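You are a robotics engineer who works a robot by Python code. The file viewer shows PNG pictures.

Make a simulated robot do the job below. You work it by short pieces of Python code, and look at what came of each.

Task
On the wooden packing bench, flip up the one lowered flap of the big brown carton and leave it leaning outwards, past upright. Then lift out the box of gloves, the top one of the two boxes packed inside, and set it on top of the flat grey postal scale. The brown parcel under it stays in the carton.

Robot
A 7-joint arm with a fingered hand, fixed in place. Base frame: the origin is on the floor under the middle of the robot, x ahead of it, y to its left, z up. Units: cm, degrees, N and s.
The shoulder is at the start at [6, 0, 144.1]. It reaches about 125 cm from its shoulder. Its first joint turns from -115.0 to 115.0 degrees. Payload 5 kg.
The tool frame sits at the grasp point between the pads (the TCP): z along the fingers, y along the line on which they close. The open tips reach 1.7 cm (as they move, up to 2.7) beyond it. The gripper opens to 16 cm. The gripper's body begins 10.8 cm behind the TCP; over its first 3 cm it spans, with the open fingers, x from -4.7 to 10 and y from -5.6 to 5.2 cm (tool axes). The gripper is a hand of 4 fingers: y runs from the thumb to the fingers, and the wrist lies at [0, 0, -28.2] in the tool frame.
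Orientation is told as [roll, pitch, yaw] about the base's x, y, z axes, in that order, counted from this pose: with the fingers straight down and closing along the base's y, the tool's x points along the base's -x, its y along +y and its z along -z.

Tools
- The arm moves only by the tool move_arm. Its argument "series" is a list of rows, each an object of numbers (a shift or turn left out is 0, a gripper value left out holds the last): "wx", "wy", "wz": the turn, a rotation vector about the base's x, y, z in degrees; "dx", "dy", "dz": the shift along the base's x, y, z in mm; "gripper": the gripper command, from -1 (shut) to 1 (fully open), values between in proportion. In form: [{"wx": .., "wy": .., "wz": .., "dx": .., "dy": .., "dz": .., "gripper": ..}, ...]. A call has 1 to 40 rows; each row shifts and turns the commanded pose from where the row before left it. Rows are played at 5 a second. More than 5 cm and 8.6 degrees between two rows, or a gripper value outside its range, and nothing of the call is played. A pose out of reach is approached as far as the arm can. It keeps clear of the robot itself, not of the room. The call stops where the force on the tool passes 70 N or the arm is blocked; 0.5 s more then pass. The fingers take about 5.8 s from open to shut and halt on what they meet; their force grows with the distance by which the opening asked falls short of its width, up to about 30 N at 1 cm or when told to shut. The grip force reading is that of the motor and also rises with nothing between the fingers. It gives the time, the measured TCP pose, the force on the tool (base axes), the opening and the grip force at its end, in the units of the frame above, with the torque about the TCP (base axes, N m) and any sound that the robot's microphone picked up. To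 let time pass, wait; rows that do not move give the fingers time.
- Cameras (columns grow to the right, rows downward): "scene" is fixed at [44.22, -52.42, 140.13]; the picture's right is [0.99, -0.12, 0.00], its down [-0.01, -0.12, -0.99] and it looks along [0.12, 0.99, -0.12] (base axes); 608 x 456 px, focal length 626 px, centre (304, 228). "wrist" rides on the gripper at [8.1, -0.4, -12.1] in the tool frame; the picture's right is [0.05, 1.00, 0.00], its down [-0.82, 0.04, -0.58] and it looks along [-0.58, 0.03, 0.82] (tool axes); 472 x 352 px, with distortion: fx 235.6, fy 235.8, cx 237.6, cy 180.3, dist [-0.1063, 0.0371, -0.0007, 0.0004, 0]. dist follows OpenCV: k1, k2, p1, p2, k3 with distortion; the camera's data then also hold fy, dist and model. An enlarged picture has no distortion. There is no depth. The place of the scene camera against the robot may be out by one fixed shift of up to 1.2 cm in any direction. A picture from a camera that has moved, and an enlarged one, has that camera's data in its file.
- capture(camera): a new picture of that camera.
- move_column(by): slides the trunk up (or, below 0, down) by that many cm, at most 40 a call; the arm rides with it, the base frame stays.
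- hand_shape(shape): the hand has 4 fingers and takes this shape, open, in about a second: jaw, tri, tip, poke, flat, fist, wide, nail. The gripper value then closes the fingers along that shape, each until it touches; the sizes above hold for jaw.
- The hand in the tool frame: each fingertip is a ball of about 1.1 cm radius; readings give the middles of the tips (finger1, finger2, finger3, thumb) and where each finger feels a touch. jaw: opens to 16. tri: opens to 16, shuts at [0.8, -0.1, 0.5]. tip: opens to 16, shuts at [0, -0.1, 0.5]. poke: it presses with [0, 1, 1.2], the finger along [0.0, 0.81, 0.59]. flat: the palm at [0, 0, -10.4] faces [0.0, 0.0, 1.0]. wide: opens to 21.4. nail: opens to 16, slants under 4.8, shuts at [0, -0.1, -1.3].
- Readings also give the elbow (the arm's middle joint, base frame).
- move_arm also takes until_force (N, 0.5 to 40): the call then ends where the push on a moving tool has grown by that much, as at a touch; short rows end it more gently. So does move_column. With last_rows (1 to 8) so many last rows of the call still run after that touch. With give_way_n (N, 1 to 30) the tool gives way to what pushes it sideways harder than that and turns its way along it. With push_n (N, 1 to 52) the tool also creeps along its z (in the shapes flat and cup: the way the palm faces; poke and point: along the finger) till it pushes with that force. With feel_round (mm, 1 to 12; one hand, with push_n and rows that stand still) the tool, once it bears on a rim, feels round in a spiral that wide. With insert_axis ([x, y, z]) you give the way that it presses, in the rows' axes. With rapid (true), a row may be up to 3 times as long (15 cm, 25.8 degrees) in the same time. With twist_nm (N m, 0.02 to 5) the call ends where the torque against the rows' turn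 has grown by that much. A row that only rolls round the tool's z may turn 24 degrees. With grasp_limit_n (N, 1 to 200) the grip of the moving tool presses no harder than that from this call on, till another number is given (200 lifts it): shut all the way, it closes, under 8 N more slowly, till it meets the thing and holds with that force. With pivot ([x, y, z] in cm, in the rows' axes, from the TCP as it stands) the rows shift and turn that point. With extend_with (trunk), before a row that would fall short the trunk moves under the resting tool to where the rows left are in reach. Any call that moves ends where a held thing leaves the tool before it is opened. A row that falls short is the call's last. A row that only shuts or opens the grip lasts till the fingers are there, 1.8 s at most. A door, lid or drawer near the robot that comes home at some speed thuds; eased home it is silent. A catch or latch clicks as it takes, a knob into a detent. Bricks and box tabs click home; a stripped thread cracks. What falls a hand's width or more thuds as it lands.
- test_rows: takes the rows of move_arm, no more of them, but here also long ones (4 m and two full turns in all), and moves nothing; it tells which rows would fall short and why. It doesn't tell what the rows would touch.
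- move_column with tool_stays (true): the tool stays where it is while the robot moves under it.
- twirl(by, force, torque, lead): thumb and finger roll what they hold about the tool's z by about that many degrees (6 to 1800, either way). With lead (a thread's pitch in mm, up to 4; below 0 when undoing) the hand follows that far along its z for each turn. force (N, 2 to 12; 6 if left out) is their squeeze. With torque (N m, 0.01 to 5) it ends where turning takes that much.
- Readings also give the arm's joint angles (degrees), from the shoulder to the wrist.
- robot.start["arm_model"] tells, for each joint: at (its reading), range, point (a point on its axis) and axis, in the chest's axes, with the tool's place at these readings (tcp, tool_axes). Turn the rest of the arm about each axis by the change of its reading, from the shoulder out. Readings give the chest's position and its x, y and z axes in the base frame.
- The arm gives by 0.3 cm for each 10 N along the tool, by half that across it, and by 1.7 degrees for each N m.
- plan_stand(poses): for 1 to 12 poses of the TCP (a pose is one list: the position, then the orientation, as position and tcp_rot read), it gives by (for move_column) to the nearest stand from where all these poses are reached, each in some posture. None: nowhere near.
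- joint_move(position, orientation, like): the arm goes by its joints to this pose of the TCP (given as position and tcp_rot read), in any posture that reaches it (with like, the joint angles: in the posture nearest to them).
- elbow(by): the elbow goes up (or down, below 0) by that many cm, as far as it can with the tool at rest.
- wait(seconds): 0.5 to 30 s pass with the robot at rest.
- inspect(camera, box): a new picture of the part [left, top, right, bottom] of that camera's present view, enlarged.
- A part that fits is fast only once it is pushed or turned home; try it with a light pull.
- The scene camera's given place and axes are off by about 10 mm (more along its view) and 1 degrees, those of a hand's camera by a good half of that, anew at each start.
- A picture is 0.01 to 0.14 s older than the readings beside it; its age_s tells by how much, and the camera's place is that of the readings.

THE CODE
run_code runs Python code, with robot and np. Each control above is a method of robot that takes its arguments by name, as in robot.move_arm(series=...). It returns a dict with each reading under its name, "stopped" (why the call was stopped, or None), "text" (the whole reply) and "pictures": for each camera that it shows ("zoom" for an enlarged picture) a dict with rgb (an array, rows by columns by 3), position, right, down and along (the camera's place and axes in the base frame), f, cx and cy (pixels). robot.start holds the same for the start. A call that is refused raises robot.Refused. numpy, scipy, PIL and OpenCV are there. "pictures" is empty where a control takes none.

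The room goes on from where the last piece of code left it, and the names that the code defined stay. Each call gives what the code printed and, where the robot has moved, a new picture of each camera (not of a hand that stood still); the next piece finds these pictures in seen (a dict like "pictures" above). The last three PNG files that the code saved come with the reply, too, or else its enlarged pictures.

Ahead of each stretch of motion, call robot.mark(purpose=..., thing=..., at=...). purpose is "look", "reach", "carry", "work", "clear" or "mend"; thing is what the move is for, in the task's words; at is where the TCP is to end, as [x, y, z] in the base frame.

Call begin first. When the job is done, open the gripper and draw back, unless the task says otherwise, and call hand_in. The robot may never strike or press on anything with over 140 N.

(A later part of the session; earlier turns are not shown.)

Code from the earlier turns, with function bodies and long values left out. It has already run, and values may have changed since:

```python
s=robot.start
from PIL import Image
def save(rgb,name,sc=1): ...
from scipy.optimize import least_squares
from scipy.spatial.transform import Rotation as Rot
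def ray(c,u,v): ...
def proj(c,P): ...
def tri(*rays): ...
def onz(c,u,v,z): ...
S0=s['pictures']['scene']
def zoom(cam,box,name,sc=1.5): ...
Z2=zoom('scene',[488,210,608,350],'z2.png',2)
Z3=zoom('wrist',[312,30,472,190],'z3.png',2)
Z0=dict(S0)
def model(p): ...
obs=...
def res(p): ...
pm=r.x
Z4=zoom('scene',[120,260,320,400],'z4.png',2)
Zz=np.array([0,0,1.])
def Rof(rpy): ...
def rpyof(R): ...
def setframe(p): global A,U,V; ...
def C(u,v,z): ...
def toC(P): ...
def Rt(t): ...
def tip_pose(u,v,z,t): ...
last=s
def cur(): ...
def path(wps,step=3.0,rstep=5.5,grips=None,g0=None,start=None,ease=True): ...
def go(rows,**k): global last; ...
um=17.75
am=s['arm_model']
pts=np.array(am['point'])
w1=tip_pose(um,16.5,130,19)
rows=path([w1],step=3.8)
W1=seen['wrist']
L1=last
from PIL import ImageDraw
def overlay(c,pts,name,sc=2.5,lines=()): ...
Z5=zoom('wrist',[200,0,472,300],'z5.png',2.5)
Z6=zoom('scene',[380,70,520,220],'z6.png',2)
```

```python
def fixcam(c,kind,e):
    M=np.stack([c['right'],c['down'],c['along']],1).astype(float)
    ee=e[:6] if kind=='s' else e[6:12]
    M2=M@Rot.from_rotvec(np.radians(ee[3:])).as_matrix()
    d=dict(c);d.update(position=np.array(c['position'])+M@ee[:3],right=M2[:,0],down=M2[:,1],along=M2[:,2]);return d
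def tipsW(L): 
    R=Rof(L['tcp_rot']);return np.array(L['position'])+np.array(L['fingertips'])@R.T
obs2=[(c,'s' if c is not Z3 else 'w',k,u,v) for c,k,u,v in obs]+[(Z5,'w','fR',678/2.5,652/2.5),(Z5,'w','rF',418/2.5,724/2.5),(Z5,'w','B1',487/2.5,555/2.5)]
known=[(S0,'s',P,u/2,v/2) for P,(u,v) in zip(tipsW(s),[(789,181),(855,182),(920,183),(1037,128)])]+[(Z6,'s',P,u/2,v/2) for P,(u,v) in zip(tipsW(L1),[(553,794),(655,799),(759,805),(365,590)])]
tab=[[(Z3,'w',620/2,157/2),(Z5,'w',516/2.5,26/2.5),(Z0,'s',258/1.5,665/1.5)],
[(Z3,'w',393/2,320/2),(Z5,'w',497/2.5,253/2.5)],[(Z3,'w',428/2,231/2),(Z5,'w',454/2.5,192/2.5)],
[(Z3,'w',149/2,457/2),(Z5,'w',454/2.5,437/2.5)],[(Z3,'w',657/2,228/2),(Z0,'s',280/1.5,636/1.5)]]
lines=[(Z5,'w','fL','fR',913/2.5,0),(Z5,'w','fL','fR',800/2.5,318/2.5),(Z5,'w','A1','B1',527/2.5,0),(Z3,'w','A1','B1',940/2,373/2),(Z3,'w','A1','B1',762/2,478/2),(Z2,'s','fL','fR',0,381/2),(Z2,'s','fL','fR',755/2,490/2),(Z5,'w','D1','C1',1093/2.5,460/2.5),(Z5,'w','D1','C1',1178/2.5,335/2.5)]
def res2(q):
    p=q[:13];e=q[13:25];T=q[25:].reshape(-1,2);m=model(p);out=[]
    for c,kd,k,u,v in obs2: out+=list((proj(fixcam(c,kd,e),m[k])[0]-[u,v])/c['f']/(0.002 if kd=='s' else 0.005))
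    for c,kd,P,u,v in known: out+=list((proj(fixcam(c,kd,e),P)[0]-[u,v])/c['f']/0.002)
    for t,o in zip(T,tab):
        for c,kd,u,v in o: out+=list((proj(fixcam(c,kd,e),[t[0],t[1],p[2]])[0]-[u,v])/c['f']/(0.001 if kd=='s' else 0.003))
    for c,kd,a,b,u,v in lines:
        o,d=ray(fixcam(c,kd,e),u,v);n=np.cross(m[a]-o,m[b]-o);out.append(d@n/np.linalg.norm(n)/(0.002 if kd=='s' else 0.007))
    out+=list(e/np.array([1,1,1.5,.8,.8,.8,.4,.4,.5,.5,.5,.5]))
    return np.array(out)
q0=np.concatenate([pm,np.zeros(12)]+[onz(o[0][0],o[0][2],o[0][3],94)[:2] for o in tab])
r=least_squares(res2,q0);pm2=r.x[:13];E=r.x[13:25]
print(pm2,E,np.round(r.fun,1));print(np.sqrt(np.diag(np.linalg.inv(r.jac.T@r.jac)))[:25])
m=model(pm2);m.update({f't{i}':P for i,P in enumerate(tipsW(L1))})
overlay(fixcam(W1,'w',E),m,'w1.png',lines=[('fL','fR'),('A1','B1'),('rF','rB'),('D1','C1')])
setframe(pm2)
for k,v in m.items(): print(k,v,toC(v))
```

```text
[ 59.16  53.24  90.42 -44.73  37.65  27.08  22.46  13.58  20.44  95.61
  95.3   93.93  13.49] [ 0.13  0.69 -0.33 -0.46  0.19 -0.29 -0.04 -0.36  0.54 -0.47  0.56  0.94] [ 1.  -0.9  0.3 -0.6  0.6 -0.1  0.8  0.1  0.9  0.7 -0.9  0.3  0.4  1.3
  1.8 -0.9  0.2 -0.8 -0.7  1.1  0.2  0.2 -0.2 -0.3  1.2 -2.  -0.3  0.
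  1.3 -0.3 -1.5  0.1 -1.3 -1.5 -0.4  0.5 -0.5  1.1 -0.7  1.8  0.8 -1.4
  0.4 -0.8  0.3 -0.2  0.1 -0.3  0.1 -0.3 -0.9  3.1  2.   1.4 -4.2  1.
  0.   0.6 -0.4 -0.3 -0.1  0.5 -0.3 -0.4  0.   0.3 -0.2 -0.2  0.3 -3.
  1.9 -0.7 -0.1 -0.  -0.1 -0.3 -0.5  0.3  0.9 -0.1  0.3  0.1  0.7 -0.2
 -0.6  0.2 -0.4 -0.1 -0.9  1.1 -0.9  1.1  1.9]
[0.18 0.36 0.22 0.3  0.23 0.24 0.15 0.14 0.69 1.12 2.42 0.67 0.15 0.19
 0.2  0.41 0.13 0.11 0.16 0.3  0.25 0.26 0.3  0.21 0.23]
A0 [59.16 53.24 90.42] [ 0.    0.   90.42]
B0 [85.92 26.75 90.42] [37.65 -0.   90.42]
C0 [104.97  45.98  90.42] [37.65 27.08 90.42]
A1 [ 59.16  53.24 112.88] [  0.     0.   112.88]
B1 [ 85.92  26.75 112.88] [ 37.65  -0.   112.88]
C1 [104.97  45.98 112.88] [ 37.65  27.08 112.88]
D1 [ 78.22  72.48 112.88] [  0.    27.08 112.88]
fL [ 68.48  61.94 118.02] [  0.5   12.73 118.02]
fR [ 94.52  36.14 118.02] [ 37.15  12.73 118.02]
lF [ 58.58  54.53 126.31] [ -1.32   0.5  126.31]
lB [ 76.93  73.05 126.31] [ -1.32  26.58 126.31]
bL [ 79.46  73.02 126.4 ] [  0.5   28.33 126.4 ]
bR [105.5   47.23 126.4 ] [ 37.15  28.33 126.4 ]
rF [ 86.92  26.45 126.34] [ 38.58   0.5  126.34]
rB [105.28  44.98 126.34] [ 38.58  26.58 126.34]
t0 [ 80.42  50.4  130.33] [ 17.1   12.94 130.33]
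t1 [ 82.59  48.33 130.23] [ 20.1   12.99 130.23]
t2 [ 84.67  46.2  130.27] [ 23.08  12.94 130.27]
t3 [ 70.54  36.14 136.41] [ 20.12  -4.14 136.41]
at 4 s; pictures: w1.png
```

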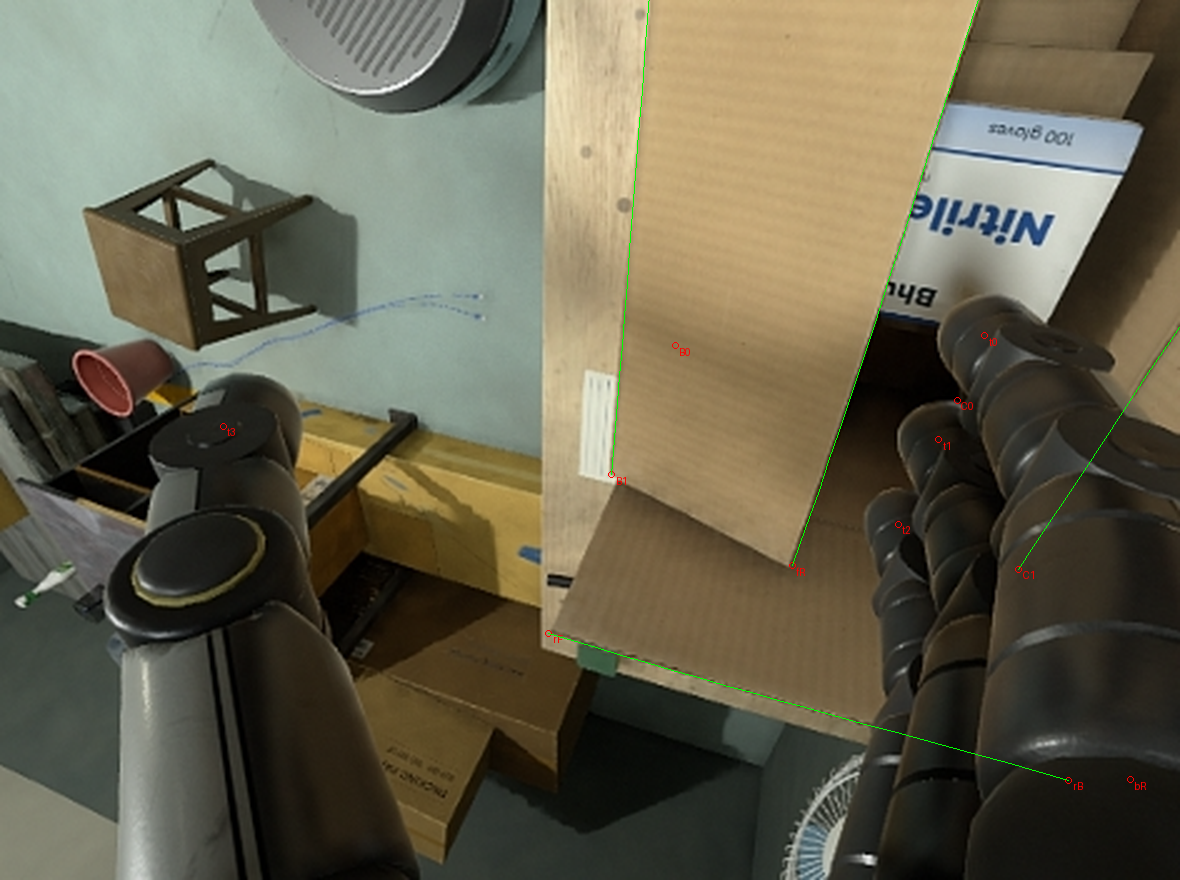

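```python
Wc=fixcam(W1,'w',E);p1,R1=np.array(L1['position']),Rof(L1['tcp_rot'])
def intool(c,u,v,x,L):
    p1,R1=np.array(L['position']),Rof(L['tcp_rot'])
    o,d=ray(c,u,v);o=R1.T@(o-p1);d=R1.T@d;return o+d*(x-o[0])/d[0]
for x in (4.2,4.4):
    print(intool(Wc,1055/2.5,345/2.5,x,L1),intool(Wc,1152/2.5,452/2.5,x,L1))
Z6c=fixcam(Z6,'s',E)
for u,v,x in [(760,330,-3),(815,556,-4.3),(806,711,-4.25),(759,805,-3)]: print(intool(Z6c,u/2,v/2,x,L1))
Z5c=fixcam(Z5,'w',E);Z2c=fixcam(Z2,'s',E)
for zt in (104,106,108,110):
    print(zt,[toC(onz(Z5c,u/2.5,v/2.5,zt))[:2] for u,v in [(1106,142),(872,122),(783,377),(985,378)]],[toC(onz(Z2c,u/2,v/2,zt))[:2] for u,v in [(55,715),(465,793)]])
Z4c=fixcam(Z4,'s',E)
for zt in (94.5,95,95.5):
    c=[onz(Z4c,u/2,v/2,zt) for u,v in [(274,484),(698,618),(1139,468),(735,367)]]
    print(zt,np.array(c),np.mean(c,0),[round(np.linalg.norm(c[i]-c[(i+1)%4]),1) for i in range(4)])
print(onz(Z4c,695/2,718/2,90.9),onz(Z4c,1082/2,578/2,90.9))
um=19.5
for t in (18,22,25,28):
    wps=[tip_pose(um,15.5,122,t),tip_pose(um,14.5,115.5,t),tip_pose(um,12,114.5,t),tip_pose(um,6,122,t),tip_pose(um,0,124,15),tip_pose(um,-7,121,0)]
    rows=path(wps,step=4.5,rstep=8)
    print(t,robot.test_rows(series=rows)['text'].split('\n')[0])
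```

```text
[ 4.2   7.97 -2.49] [ 4.2   7.03 -5.78]
[ 4.4   7.53 -2.96] [ 4.4   6.64 -6.07]
[ -3.     3.68 -10.88]
[-4.3   6.71 -5.63]
[-4.25  8.   -1.7 ]
[-3.    8.93  0.74]
104 [array([13.62, 25.11]), array([13.46, 15.42]), array([26.49, 15.5 ]), array([24.82, 25.45])] [array([ 7.87, 28.82]), array([21.14, 28.86])]
106 [array([13.54, 24.26]), array([13.39, 15.04]), array([25.78, 15.13]), array([24.19, 24.59])] [array([11.04, 22.36]), array([23.57, 22.4 ])]
108 [array([13.46, 23.41]), array([13.32, 14.67]), array([25.07, 14.75]), array([23.56, 23.73])] [array([14.21, 15.9 ]), array([25.99, 15.93])]
110 [array([13.38, 22.57]), array([13.25, 14.3 ]), array([24.36, 14.37]), array([22.94, 22.86])] [array([17.38,  9.44]), array([28.41,  9.47])]
94.5 [[ 28.92  94.52  94.5 ]
 [ 45.24  77.09  94.5 ]
 [ 62.89  93.17  94.5 ]
 [ 47.19 109.73  94.5 ]] [46.06 93.63 94.5 ] [np.float64(23.9), np.float64(23.9), np.float64(22.8), np.float64(23.8)]
95 [[ 29.09  92.88  95.  ]
 [ 45.23  75.64  95.  ]
 [ 62.68  91.55  95.  ]
 [ 47.15 107.92  95.  ]] [46.04 92.   95.  ] [np.float64(23.6), np.float64(23.6), np.float64(22.6), np.float64(23.5)]
95.5 [[ 29.26  91.24  95.5 ]
 [ 45.22  74.2   95.5 ]
 [ 62.47  89.93  95.5 ]
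 [ 47.12 106.12  95.5 ]] [46.02 90.37 95.5 ] [np.float64(23.3), np.float64(23.3), np.float64(22.3), np.float64(23.2)]
[45.1  76.94 90.9 ] [60.33 90.62 90.9 ]
18 every row is in reach
22 every row is in reach
25 would fall short: row 3 (row 3: joint 6 at its end (1 is at the shoulder); short by 2.0 cm and 1.0 degrees; another posture of the arm reaches the last pose; with extend_with the robot looks for a place from which the rows are in reach)
28 would fall short: row 2, 3, 4 (row 2: joint 6 at its end (1 is at the shoulder); short by 0.9 cm and 1.0 degrees; another posture of the arm reaches the last pose; with extend_with the robot looks for a place from which the rows are in reach)
at 4 s; pictures: scene, wrist
```

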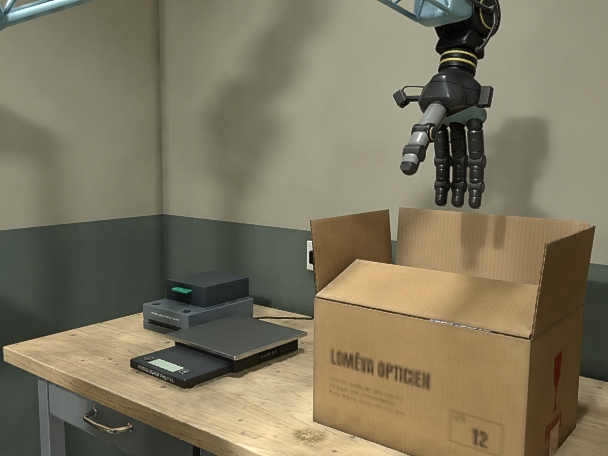

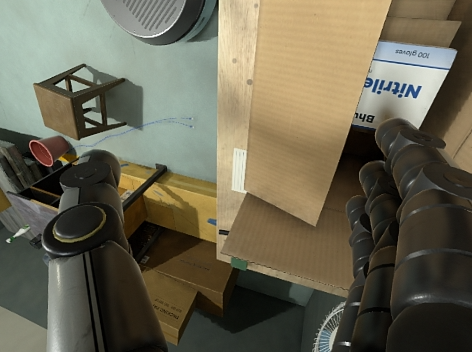

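```python
TIP=np.array([0,5.7,0.65])
wps=[tip_pose(um,15.2,124,17),tip_pose(um,15.6,115.4,18)]
rows=path(wps,step=1.8,grips=[0.5,0.15],g0=1);print(len(rows))
tr=robot.test_rows(series=rows)['text'];print(tr)
if tr.startswith('every'):
    robot.mark(purpose="reach",thing="lowered flap of the big brown carton",at=[float(x) for x in wps[-1][0]])
    go(rows);print([toC(P) for P in tipsW(last)])
```

```text
12
every row is in reach
fingertips at the last pose, as now bent (base frame): [[84.0, 55.0, 114.3], [86.2, 52.9, 114.2], [88.3, 50.8, 114.2], [74.1, 40.6, 120.1]]
t: 6.6
position: [80.33, 46.85, 117.52]
tcp_rot: [-18.0, -0.2, -44.6]
ft_force: [0.2, 0.3, 0.4]
moment: [0.04, 0.02, -0.01]
gripper_width: 9.37
grasp_force: 1.2
shape: jaw
fingertips: [[2.91, 5.52, 0.6], [-0.05, 5.63, 0.59], [-2.99, 5.6, 0.64], [-0.07, -6.09, 0.37]]
joint angles: [-32.5, 82.7, 7.0, 15.0, -10.6, 100.0, -11.0]
elbow: [47.49, 27.45, 145.85]
joints allow a turn about the tool's z of: [180.0, -160.0]
trunk travel left (down, up): [-79.6, 19.4]
chest position: [0.0, 0.02, 144.18]
chest axes: [[1.0, 0.0, -0.0002], [0.0, 1.0, -0.0002], [0.0002, 0.0002, 1.0]]
[array([ 16.62,  15.41, 115.23]), array([ 19.58,  15.52, 115.22]), array([ 22.52,  15.49, 115.19]), array([ 19.62,   4.45, 119.05])]
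at 7 s; pictures: scene, wrist
```

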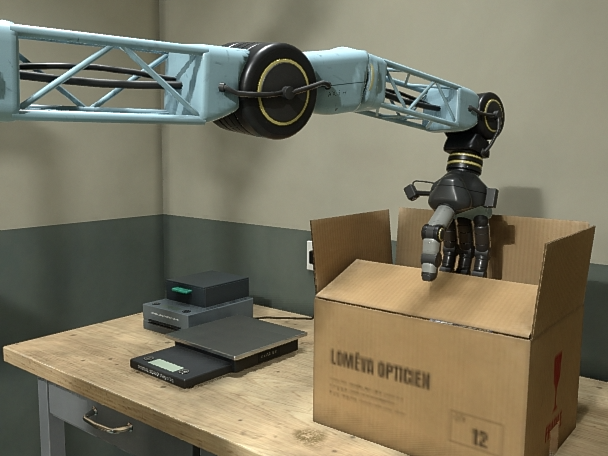

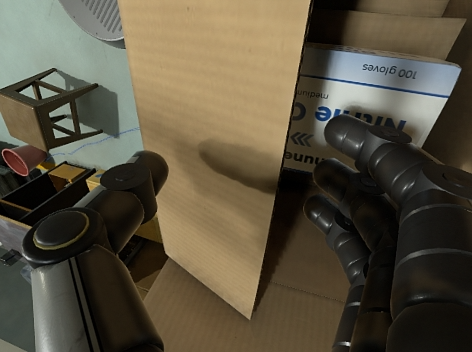

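```python
W2=seen['wrist'];L2=last;W2c=fixcam(W2,'w',E)
m=model(pm2);m.update({f't{i}':P for i,P in enumerate(tipsW(L2))})
overlay(W2c,m,'w2.png',lines=[('fL','fR'),('A1','B1')])
def edgeline(views):
    # intersect in the (v,z) plane
    M=[];b=[]
    for c,u,v in views:
        o,d=ray(c,u,v);o=toC(o);d=np.array([d@U,d@V,d[2]]);n=np.array([d[2],-d[1]]);n/=np.linalg.norm(n);M.append(n);b.append(n@o[1:])
    return np.linalg.lstsq(np.array(M),np.array(b),rcond=None)[0]
print(edgeline([(W2c,295,95),(W2c,251,319),(Z2c,0,381/2)]))
print(intool(W2c,389,134,4.2,L2),intool(W2c,452,181,4.2,L2))
p,e=tri(ray(W2c,462,65),ray(Z5c,1106/2.5,142/2.5));print(toC(p),e)
```

```text
[ 12.85 117.92]
[ 4.2   6.51 -2.41] [ 4.2   6.68 -5.92]
[ 13.48  24.72 105.1 ] [0.11, 0.11]
at 7 s; pictures: w2.png
```

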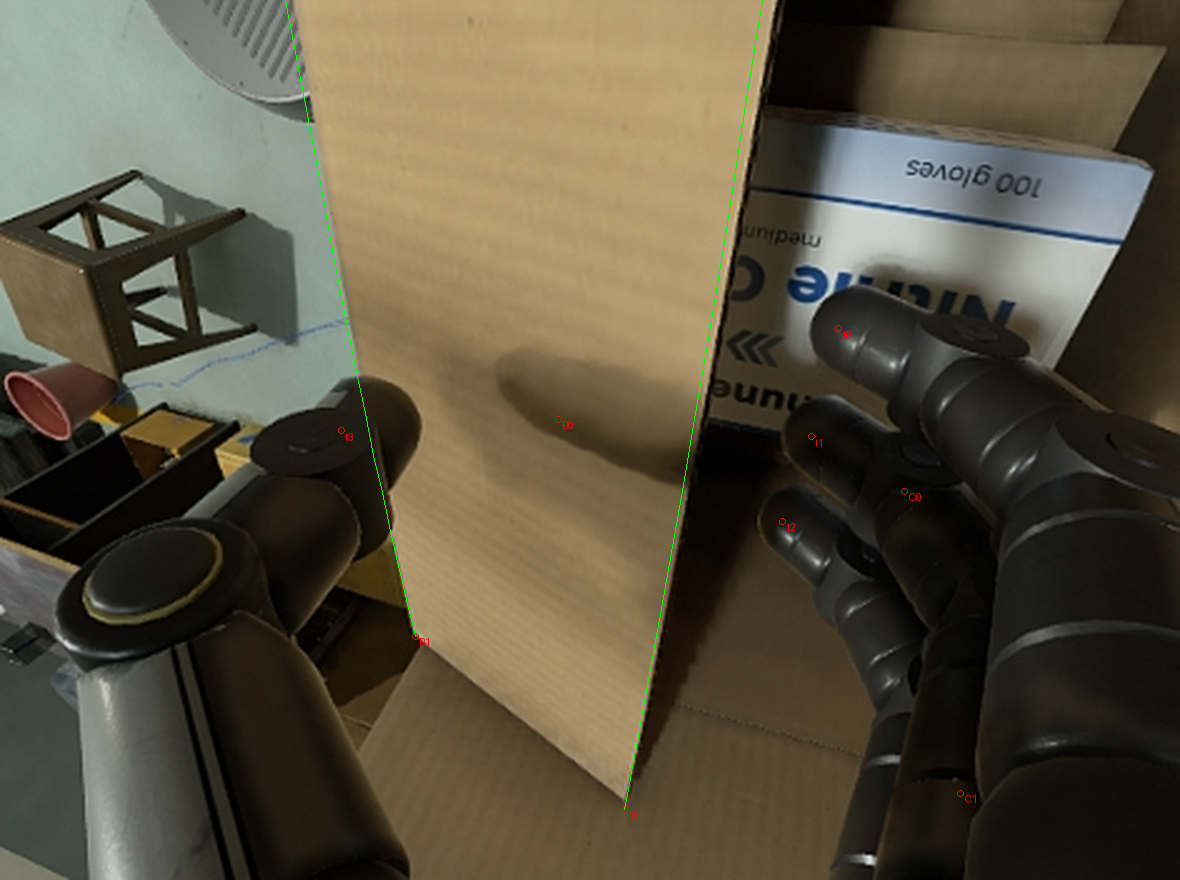

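```python
TIP=np.array([0,5.6,0.6])
def arc(th,r,off,t):
    a=np.radians(th);return tip_pose(um,0.2+r*np.cos(a)+off*np.sin(a),113.1+r*np.sin(a)-off*np.cos(a),t)
wps=[tip_pose(um,13.4,115.1,18),arc(22,12.15,2.2,18),arc(35,11.6,1.7,18),arc(50,11.2,1.35,18),arc(65,11,1.3,16)]
rows=path(wps,step=1.3);print(len(rows))
robot.mark(purpose="work",thing="lowered flap of the big brown carton",at=[float(x) for x in arc(140,11,1.3,-5)[0]])
go(rows);print([toC(P) for P in tipsW(last)])
```

```text
12
t: 9.5
position: [73.61, 40.2, 124.74]
tcp_rot: [-15.9, 0.3, -44.7]
ft_force: [-0.9, -0.6, -0.4]
moment: [0.02, -0.02, 0.0]
gripper_width: 9.2
grasp_force: 0.0
shape: jaw
fingertips: [[2.91, 5.52, 0.6], [-0.05, 5.63, 0.59], [-2.99, 5.6, 0.64], [-0.04, -5.88, 0.41]]
joint angles: [-27.9, 55.0, 7.9, 62.9, -9.6, 78.3, -8.8]
elbow: [44.17, 20.7, 169.32]
joints allow a turn about the tool's z of: [210.0, -180.0]
trunk travel left (down, up): [-79.6, 19.4]
chest position: [0.0, 0.02, 144.18]
chest axes: [[1.0, 0.0, -0.0002], [0.0, 1.0, -0.0002], [0.0002, 0.0002, 1.0]]
[array([ 16.52,   6.04, 122.67]), array([ 19.48,   6.15, 122.63]), array([ 22.42,   6.11, 122.57]), array([ 19.49,  -4.87, 125.96])]
at 10 s; pictures: scene, wrist
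```

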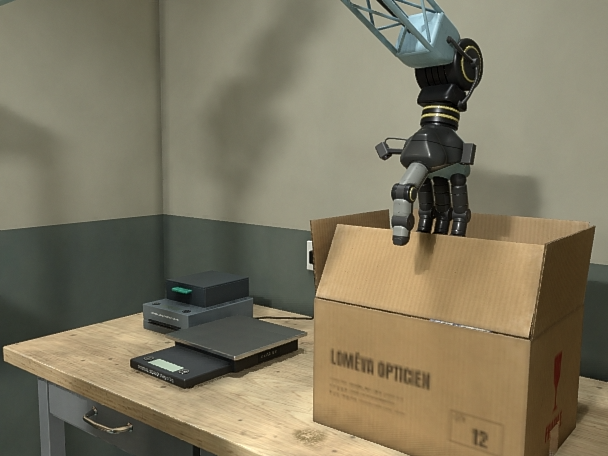

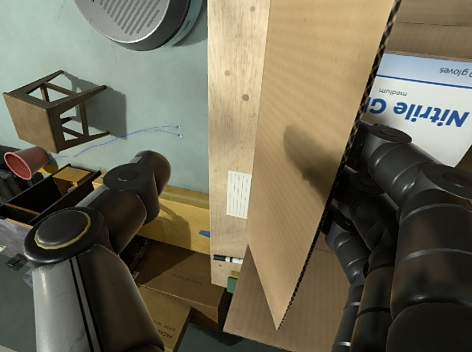

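```python
W3=seen['wrist'];L3=last
wps=[arc(th,11,1.3,t) for th,t in [(80,13),(95,9),(110,5),(125,1),(140,-3)]]
rows=path(wps,step=1.6);print(len(rows))
go(rows);print([toC(P) for P in tipsW(last)])
```

```text
12
t: 12.5
position: [63.81, 30.23, 121.45]
tcp_rot: [2.9, -0.2, -44.6]
ft_force: [0.0, 0.4, -0.5]
moment: [-0.03, 0.02, -0.01]
gripper_width: 9.2
grasp_force: 0.1
shape: jaw
fingertips: [[2.91, 5.52, 0.6], [-0.05, 5.63, 0.59], [-2.99, 5.6, 0.64], [-0.04, -5.88, 0.41]]
joint angles: [-19.9, 34.6, 9.6, 107.2, -8.2, 35.9, -11.2]
elbow: [35.52, 11.29, 182.79]
joints allow a turn about the tool's z of: [240.0, -200.0]
trunk travel left (down, up): [-79.6, 19.4]
chest position: [-0.02, 0.01, 144.17]
chest axes: [[1.0, 0.0, -0.0001], [0.0, 1.0, -0.0001], [0.0001, 0.0001, 1.0]]
[array([ 16.58,  -7.54, 121.12]), array([ 19.54,  -7.43, 121.15]), array([ 22.48,  -7.45, 121.1 ]), array([ 19.55, -18.93, 120.74])]
at 13 s; pictures: scene, wrist
```

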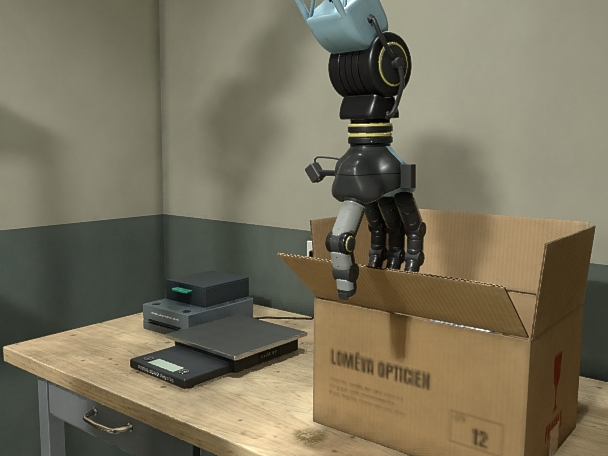

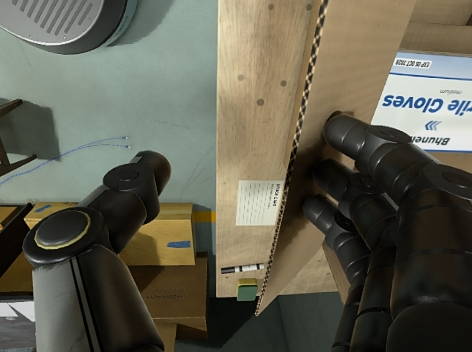

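```python
W4=seen['wrist'];L4=last;S4=seen['scene']
Z7=zoom('scene',[280,120,440,300],'z7.png',2)
Z8=zoom('wrist',[340,0,472,180],'z8.png',2)
wps=[tip_pose(um,-5.3,124.3,-4),tip_pose(um,-3,129,-5)]
rows=path(wps,step=2.0);print(len(rows))
robot.mark(purpose="clear",thing="flap of the big brown carton",at=[float(x) for x in wps[-1][0]])
go(rows);print([toC(P) for P in tipsW(last)])
```

```text
7
t: 14.4
position: [67.03, 33.38, 129.09]
tcp_rot: [4.8, 0.4, -45.0]
ft_force: [0.0, 0.7, 0.3]
moment: [-0.02, 0.01, 0.01]
gripper_width: 9.2
grasp_force: 0.0
shape: jaw
fingertips: [[2.91, 5.52, 0.6], [-0.05, 5.63, 0.59], [-2.99, 5.6, 0.64], [-0.04, -5.88, 0.41]]
joint angles: [-19.4, 32.0, 11.4, 99.8, -6.2, 44.2, -11.9]
elbow: [33.93, 10.76, 184.6]
joints allow a turn about the tool's z of: [240.0, -200.0]
trunk travel left (down, up): [-79.6, 19.4]
chest position: [-0.01, 0.03, 144.17]
chest axes: [[1.0, 0.0, -0.0001], [0.0, 1.0, -0.0003], [0.0001, 0.0003, 1.0]]
[array([ 16.68,  -3.01, 128.97]), array([ 19.64,  -2.92, 128.97]), array([ 22.58,  -2.96, 128.9 ]), array([ 19.57, -14.4 , 128.19])]
at 14 s; pictures: scene, wrist, z7.png, z8.png
```

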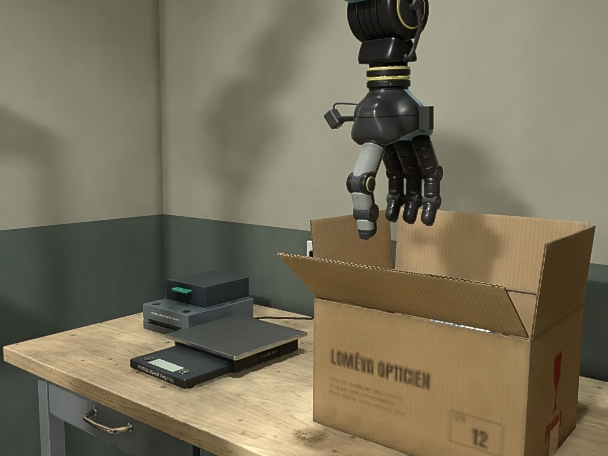

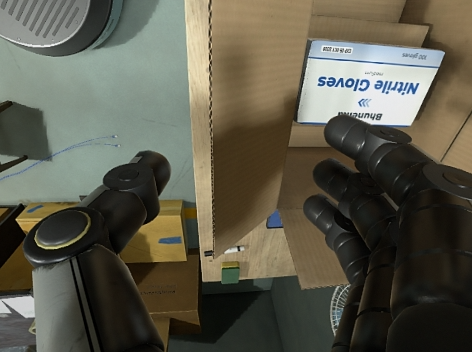

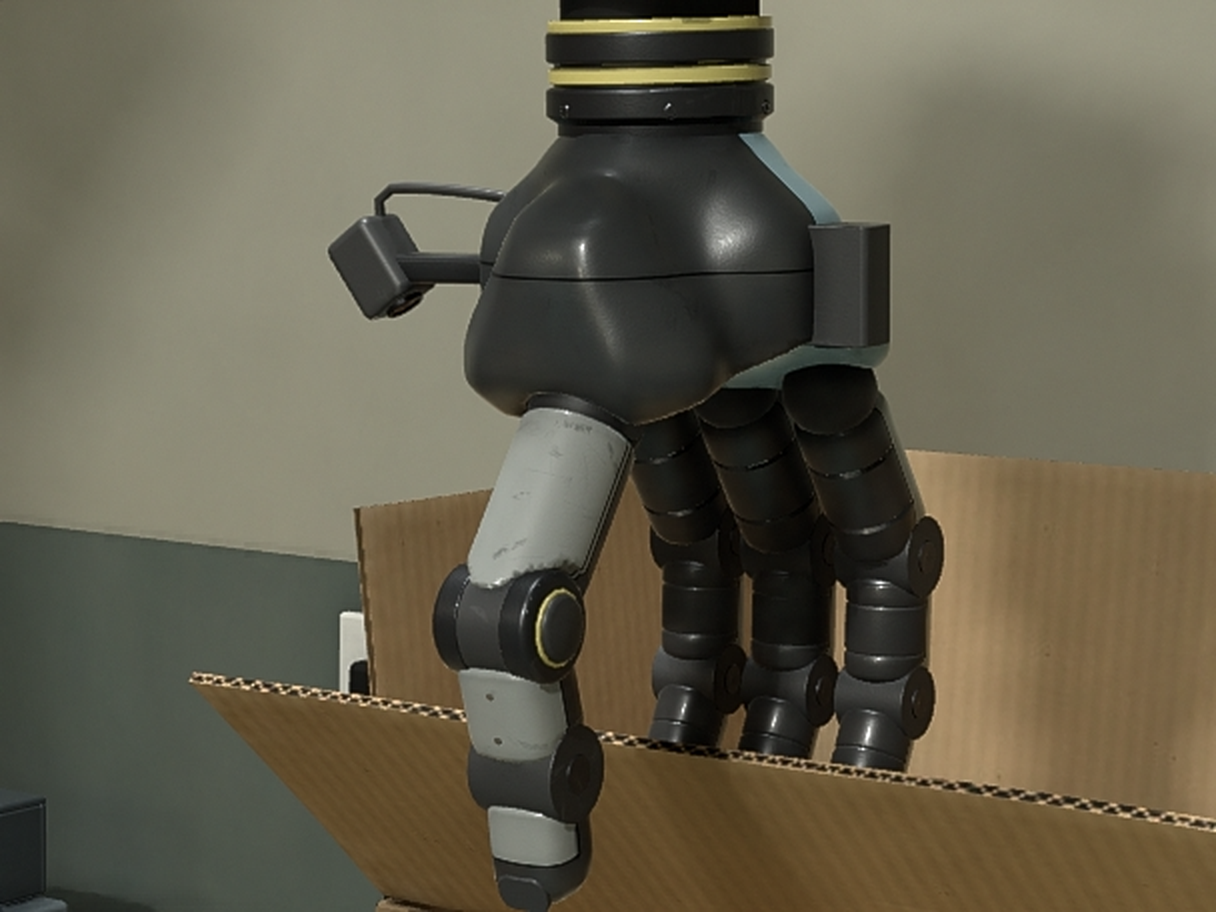

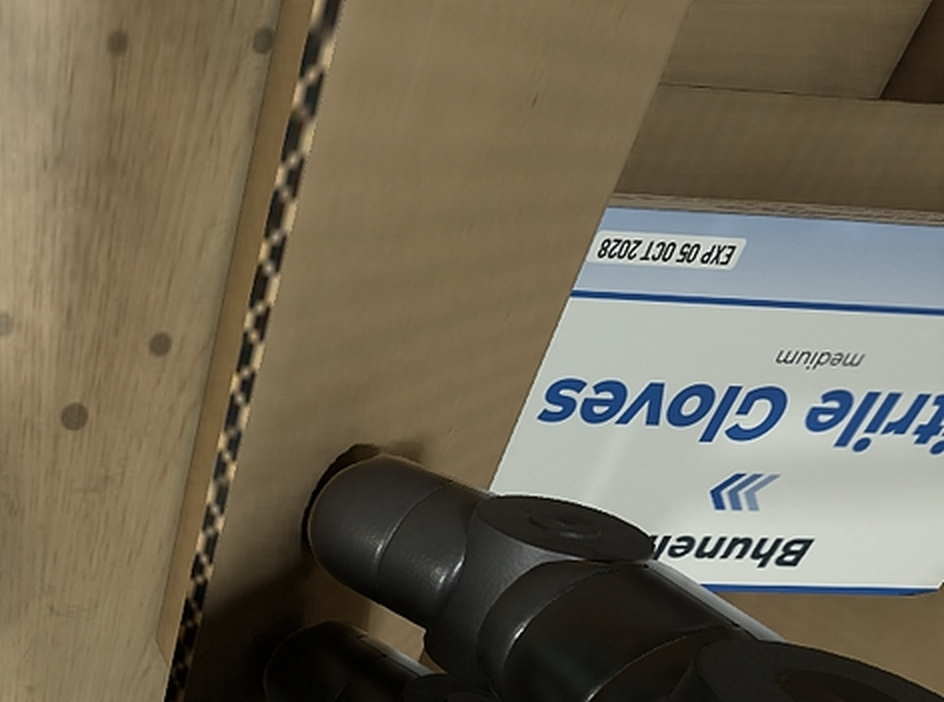

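```python
W5=seen['wrist'];L5=last;S5=seen['scene']
Z9=zoom('wrist',[285,5,465,140],'z9.png',2.5)
Z10=zoom('scene',[165,305,315,385],'z10.png',2)
```

```text
at 14 s; pictures: z9.png, z10.png
```

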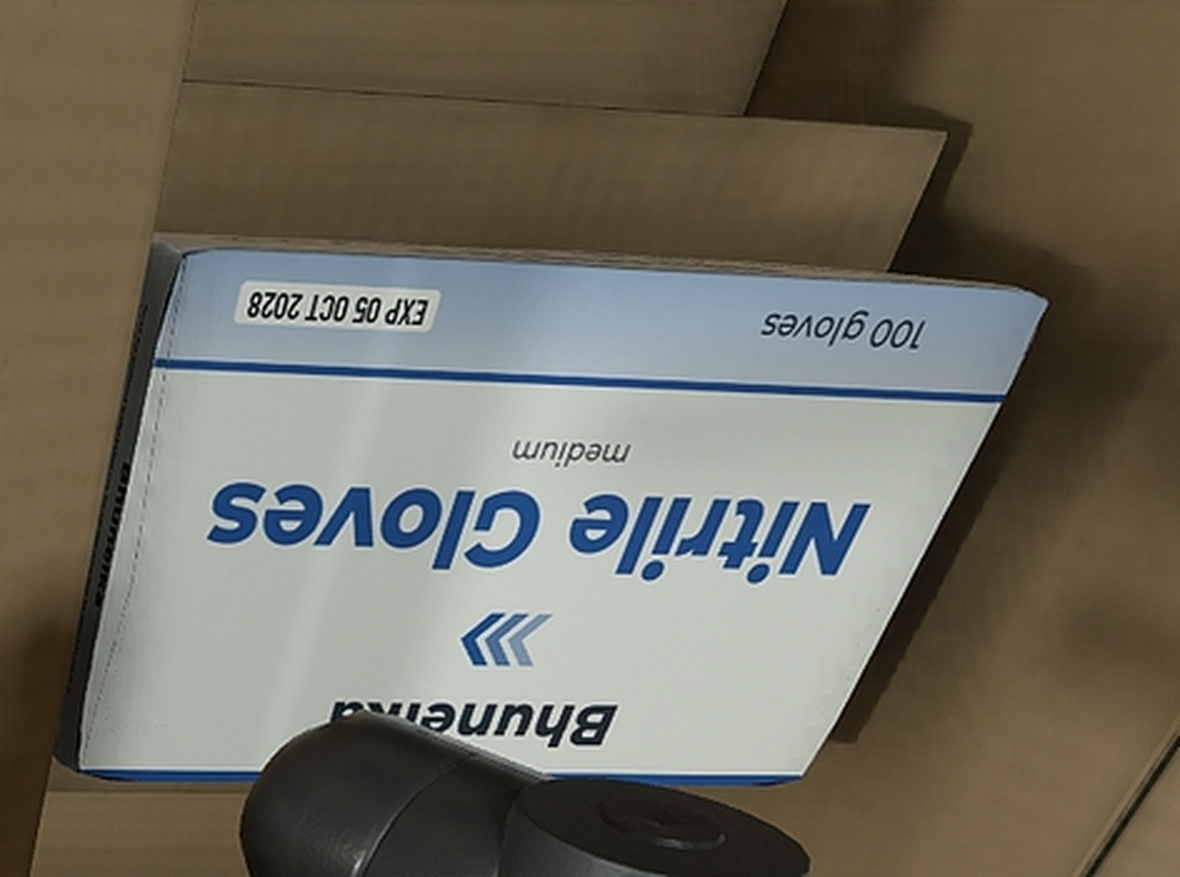

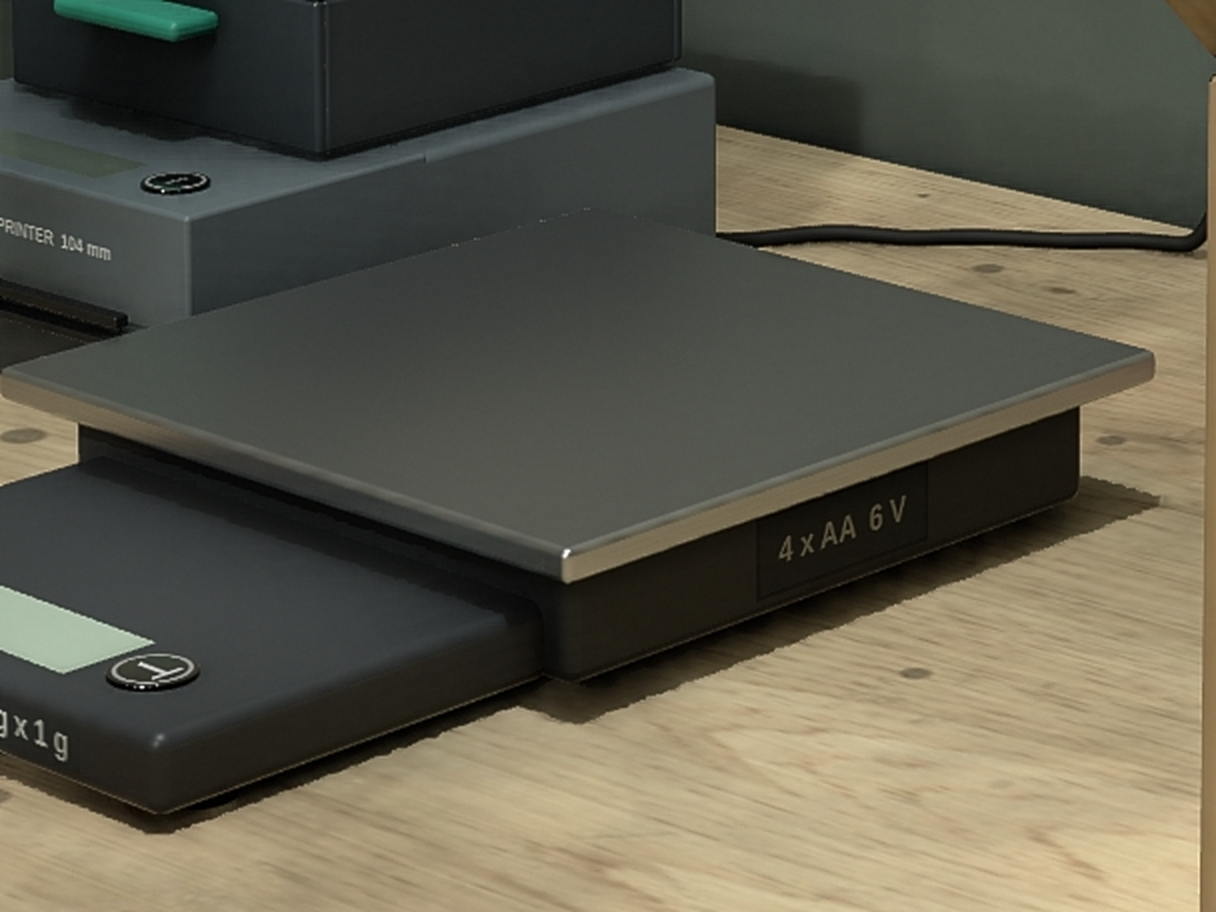

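```python
Z9c=fixcam(Z9,'w',E);Z7c=fixcam(Z7,'s',E);Z8c=fixcam(Z8,'w',E)
p,e=tri(ray(W2c,1153/2.5,168/2.5),ray(Z5c,1107/2.5,143/2.5),ray(Z9c,1048/2.5,299/2.5));print('box corner',toC(p),e)
p,e=tri(ray(W2c,1120/2.5,243/2.5),ray(Z5c,1084/2.5,200/2.5),ray(Z9c,1003/2.5,399/2.5));print('stripe end',toC(p),e)
p,e=tri(ray(W2c,1165/2.5,46/2.5),ray(Z5c,1120/2.5,59/2.5),ray(Z9c,948/2.5,131/2.5));print('parcel corner',toC(p),e)
for zt in (105,105.5):
    print([toC(onz(Z9c,u/2.5,v/2.5,zt)) for u,v in [(185,247),(1052,289),(798,785),(78,780)]])
print('bottom front',[ [toC(onz(Z9c,u/2.5,v/2.5,zb)) for u,v in [(155,233),(55,760)]] for zb in (97,98,99)])
print('parcel far edge',[toC(onz(Z9c,150/2.5,792/2.5,zb)) for zb in (90.8,98)])
# side housing
def toolray(c,u,v,L):
    p1,R1=np.array(L['position']),Rof(L['tcp_rot']);o,d=ray(c,u,v);return R1.T@(o-p1),R1.T@d
for a,b in [((862,346),(838,208)),((890,343),(857,226)),((862,225),(855,95))]:
    o,d=toolray(Z7c,a[0]/2,a[1]/2,L4)
    print([o+d*(y-o[1])/d[1] for y in (-1.1,1.1)],tri(toolray(Z7c,a[0]/2,a[1]/2,L4),toolray(Z6c,b[0]/2,b[1]/2,L1)))
S5c=fixcam(S5,'s',E)
o,d=ray(S5c,277.5,253);oc=toC(o);dc=np.array([d@U,d@V,d[2]]);q=oc+dc*(0.5-oc[0])/dc[0];print('flap',q,np.degrees(np.arctan2(q[2]-113.1,q[1]-0.2)))
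Z10c=fixcam(Z10,'s',E)
for zt in (94.6,95,95.4):
    c=[toC(onz(Z10c,u/2,v/2,zt)) for u,v in [(-2,370),(566,552),(1158,351),(592,206)]];print(zt,np.array(c),np.mean(c,0))
print([toC(onz(Z10c,u/2,v/2,90.9)) for u,v in [(570,686),(1080,497)]])
```

```text
box corner [ 13.51  23.85 107.11] [0.14, 0.02, 0.13]
stripe end [ 15.63  24.22 106.88] [0.12, 0.04, 0.09]
parcel corner [ 10.46  25.37 100.55] [0.11, 0.06, 0.05]
[array([ 13.42,   4.17, 105.  ]), array([ 13.56,  25.99, 105.  ]), array([ 26.11,  25.95, 105.  ]), array([ 25.91,   4.11, 105.  ])]
[array([ 13.39,   3.97, 105.5 ]), array([ 13.54,  25.48, 105.5 ]), array([ 25.9 ,  25.45, 105.5 ]), array([ 25.7 ,   3.91, 105.5 ])]
bottom front [[array([13.53,  6.45, 97.  ]), array([28.43,  6.38, 97.  ])], [array([13.49,  6.07, 98.  ]), array([28.04,  6.  , 98.  ])], [array([13.44,  5.69, 99.  ]), array([27.66,  5.62, 99.  ])]]
parcel far edge [array([32.13, 12.78, 90.8 ]), array([29.15,  9.47, 98.  ])]
[array([ -6.49,  -1.1 , -12.68]), array([ -5.31,   1.1 , -12.4 ])] (array([ -6.2 ,  -0.37, -12.58]), [0.09, 0.09])
[array([ -7.27,  -1.1 , -12.79]), array([ -6.12,   1.1 , -12.52])] (array([ -6.33,   0.81, -12.55]), [0.05, 0.05])
[array([ -6.49,  -1.1 , -15.7 ]), array([ -5.31,   1.1 , -15.52])] (array([ -6.13,  -0.29, -15.63]), [0.07, 0.07])
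flap [  0.5  -10.8  122.39] 139.82148407552947
94.6 [[-50.47   7.9   94.6 ]
 [-26.38   6.86  94.6 ]
 [-25.13  30.77  94.6 ]
 [-49.43  31.84  94.6 ]] [-37.85  19.34  94.6 ]
95 [[-49.45   7.07  95.  ]
 [-25.58   6.03  95.  ]
 [-24.33  29.73  95.  ]
 [-48.42  30.79  95.  ]] [-36.95  18.4   95.  ]
95.4 [[-48.43   6.23  95.4 ]
 [-24.77   5.2   95.4 ]
 [-23.54  28.69  95.4 ]
 [-47.41  29.74  95.4 ]] [-36.04  17.47  95.4 ]
[array([-26.39,   6.96,  90.9 ]), array([-25.43,  27.44,  90.9 ])]
at 14 s; pictures: none, as the robot has not moved
```

```python
def Rg(p,yaw=0):
    p=np.radians(p);z=-Zz*np.cos(p)+V*np.sin(p);y=U;return Rot.from_euler('z',yaw,degrees=True).as_matrix()@np.stack([np.cross(y,z),y,z],1)
def mix(Ra,Rb,f): return Rot.from_rotvec(f*Rot.from_matrix(Rb@Ra.T).as_rotvec()).as_matrix()@Ra
RG=Rg(19);p0,Rc=cur()
wps=[(C(19.4,2.5,128),mix(Rc,RG,0.52)),(C(19.3,11,120),mix(Rc,RG,0.95)),(C(19.3,12.6,112.5),RG)]
rows=path(wps,step=3.2,rstep=7,grips=[0.6,1,1],g0=0.15);print(len(rows))
rest=[(C(19.3,13.0,104.3),RG),(C(19.3,13,133),RG),(C(-12,14,133),RG),(C(-37,17.7,112),RG),(C(-37,17.7,98),RG)]
long=[];pp=wps[-1][0]
for P,_ in rest:
    d=(P-pp)*10;pp=P;long.append(dict(dx=float(d[0]),dy=float(d[1]),dz=float(d[2])))
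tr=robot.test_rows(series=rows+long)['text'];print(tr)
if tr.startswith('every'):
    robot.mark(purpose="reach",thing="box of gloves",at=[float(x) for x in rest[0][0]])
    go(rows);print([toC(P) for P in tipsW(last)])
```

```text
17
every row is in reach
fingertips at the last pose, as now bent (base frame): [[51.3, 90.1, 98.5], [49.4, 88.0, 97.5], [47.4, 86.0, 96.5], [41.1, 96.1, 97.6]]
t: 18.5
position: [81.56, 48.66, 112.47]
tcp_rot: [0.3, 18.6, -134.6]
ft_force: [0.3, -0.1, 0.1]
moment: [0.0, -0.01, 0.02]
gripper_width: 15.99
grasp_force: 0.0
shape: jaw
fingertips: [[2.96, 8.94, 0.66], [0.04, 9.02, 0.71], [-2.91, 9.01, 0.74], [0.05, -9.33, 0.4]]
joint angles: [-35.4, 57.7, -6.6, 75.2, 18.7, 30.2, 62.7]
elbow: [42.65, 25.27, 167.28]
joints allow a turn about the tool's z of: [130.0, -290.0]
trunk travel left (down, up): [-79.6, 19.4]
chest position: [-0.03, -0.0, 144.18]
chest axes: [[1.0, 0.0, 0.0], [0.0, 1.0, -0.0001], [0.0, 0.0001, 1.0]]
[array([ 28.07,  15.52, 112.83]), array([ 28.16,  12.77, 111.85]), array([ 28.16,   9.99, 110.89]), array([  9.81,  12.67, 112.06])]
at 18 s; pictures: scene, wrist
```

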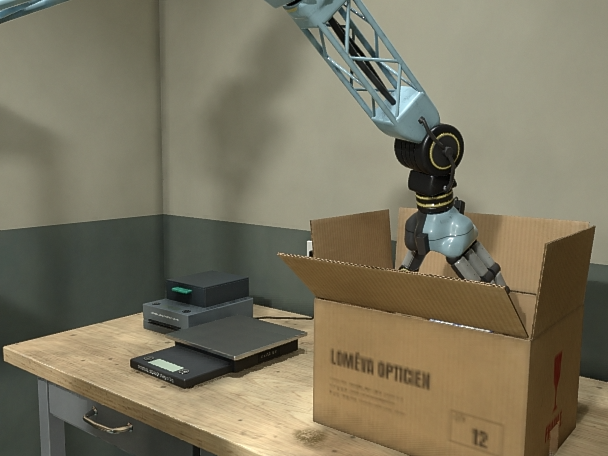

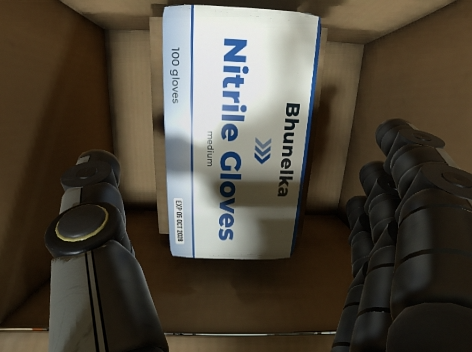

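```python
W6=seen['wrist'];L6=last;W6c=fixcam(W6,'w',E)
bx={'a':C(13.3,3.4,107),'b':C(13.5,23.95,107),'c':C(25.3,23.95,107),'d':C(25.1,3.3,107),'p':C(10.46,25.37,100.55)}
overlay(W6c,bx,'w6.png',lines=[('a','b'),('b','c'),('c','d'),('d','a')])
for a,b in [((193,257),(155,362)),((192,5),(1003,399)),((150,17),(948,131)),((290,257),(78,778))]:
    p,e=tri(ray(W6c,*a),ray(Z9c,b[0]/2.5,b[1]/2.5));print(toC(p),e)
```

```text
[ 15.53   3.15 107.07] [0.07, 0.07]
[ 15.76  23.78 107.28] [0.12, 0.12]
[ 10.65  25.19 100.6 ] [0.18, 0.18]
[ 24.92   3.24 107.14] [0.06, 0.06]
at 18 s; pictures: w6.png
```

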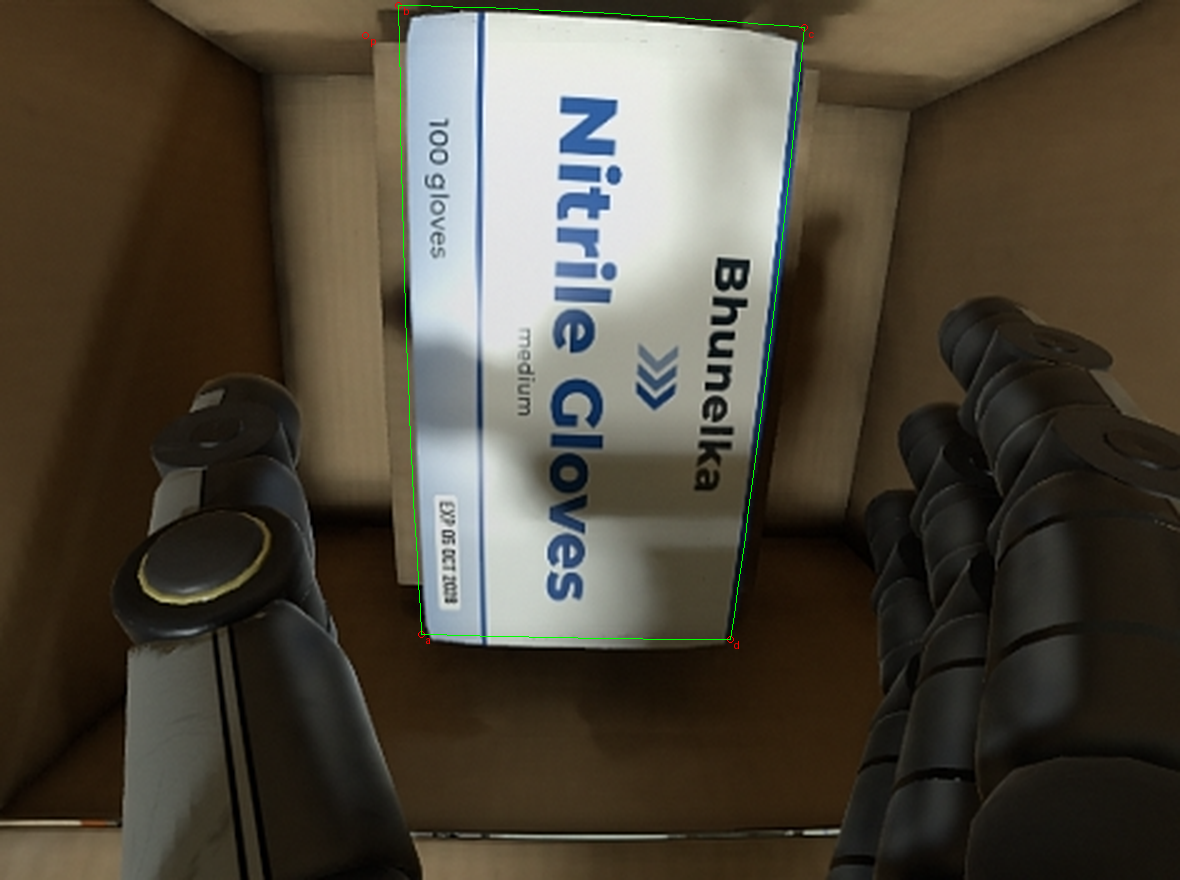

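```python
PG=C(19.35,13.25,104.5)
rows=path([(PG,RG)],step=2.2,grips=[0.85],g0=1)
rows+=[dict(gripper=-1)]*2
go(rows,grasp_limit_n=20);print([toC(P) for P in tipsW(last)])
```

```text
t: 22.1
position: [82.23, 49.11, 104.6]
tcp_rot: [-0.1, 19.0, -134.6]
ft_force: [-0.3, -0.2, 0.0]
mean force: [-0.2, 0.38, -0.29]
moment: [-0.02, 0.01, 0.0]
gripper_width: 12.07
grasp_force: 20.1
shape: jaw
fingertips: [[3.01, 6.99, 0.72], [0.06, 7.07, 0.7], [-3.04, 7.05, 0.64], [-0.03, -6.83, 0.71]]
touch: [[2.94, 6.13, 0.68], [-0.09, 6.15, 0.66], [-2.94, 6.21, 0.75], [0.04, -5.8, 0.55]]
joint angles: [-34.1, 64.6, -4.9, 72.2, 19.5, 26.0, 61.2]
elbow: [45.24, 26.09, 161.82]
joints allow a turn about the tool's z of: [140.0, -290.0]
trunk travel left (down, up): [-79.6, 19.4]
chest position: [0.01, 0.05, 144.17]
chest axes: [[1.0, 0.0, -0.0003], [0.0, 1.0, -0.0004], [0.0003, 0.0004, 1.0]]
[array([ 26.28,  16.4 , 104.89]), array([ 26.37,  13.6 , 103.95]), array([ 26.35,  10.65, 102.99]), array([ 12.47,  13.48, 103.93])]
at 22 s; pictures: scene, wrist
```

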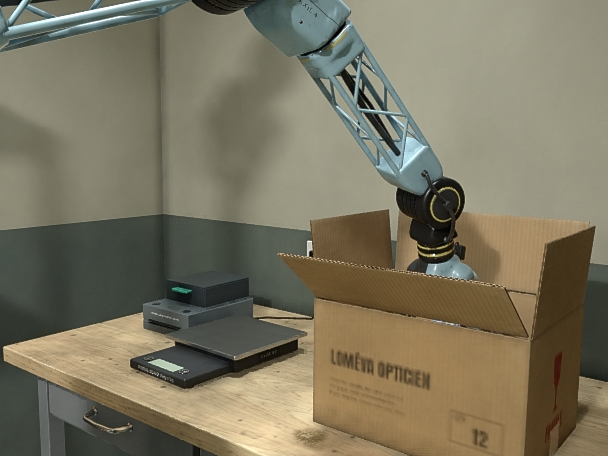

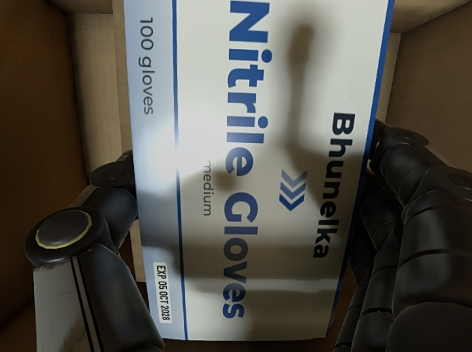

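```python
W7=seen['wrist'];L7=last
PS=C(-37,18.0,99.0)
robot.mark(purpose="carry",thing="box of gloves",at=[float(x) for x in PS])
rows=path([(C(19.35,13.25,126),RG)],step=2.6)
go(rows)
Z11=zoom('scene',[340,130,560,300],'z11.png',1.5)
```

```text
t: 25.4
position: [82.32, 48.95, 125.96]
tcp_rot: [0.0, 19.1, -134.7]
ft_force: [-0.8, 0.7, -4.6]
moment: [-0.02, -0.01, -0.03]
gripper_width: 12.08
grasp_force: 20.2
shape: jaw
fingertips: [[3.01, 6.99, 0.72], [0.06, 7.07, 0.7], [-3.04, 7.05, 0.64], [-0.03, -6.83, 0.71]]
touch: [[2.97, 6.22, 0.8], [0.0, 6.22, 0.71], [-2.99, 6.23, 0.72], [0.04, -5.84, 0.65]]
joint angles: [-36.2, 49.1, -8.7, 73.6, 17.2, 40.1, 64.8]
elbow: [39.25, 23.11, 173.6]
joints allow a turn about the tool's z of: [130.0, -280.0]
trunk travel left (down, up): [-79.6, 19.4]
chest position: [0.03, 0.05, 144.17]
chest axes: [[1.0, 0.0, -0.0004], [0.0, 1.0, -0.0004], [0.0004, 0.0004, 1.0]]
at 25 s; pictures: scene, wrist, z11.png
```

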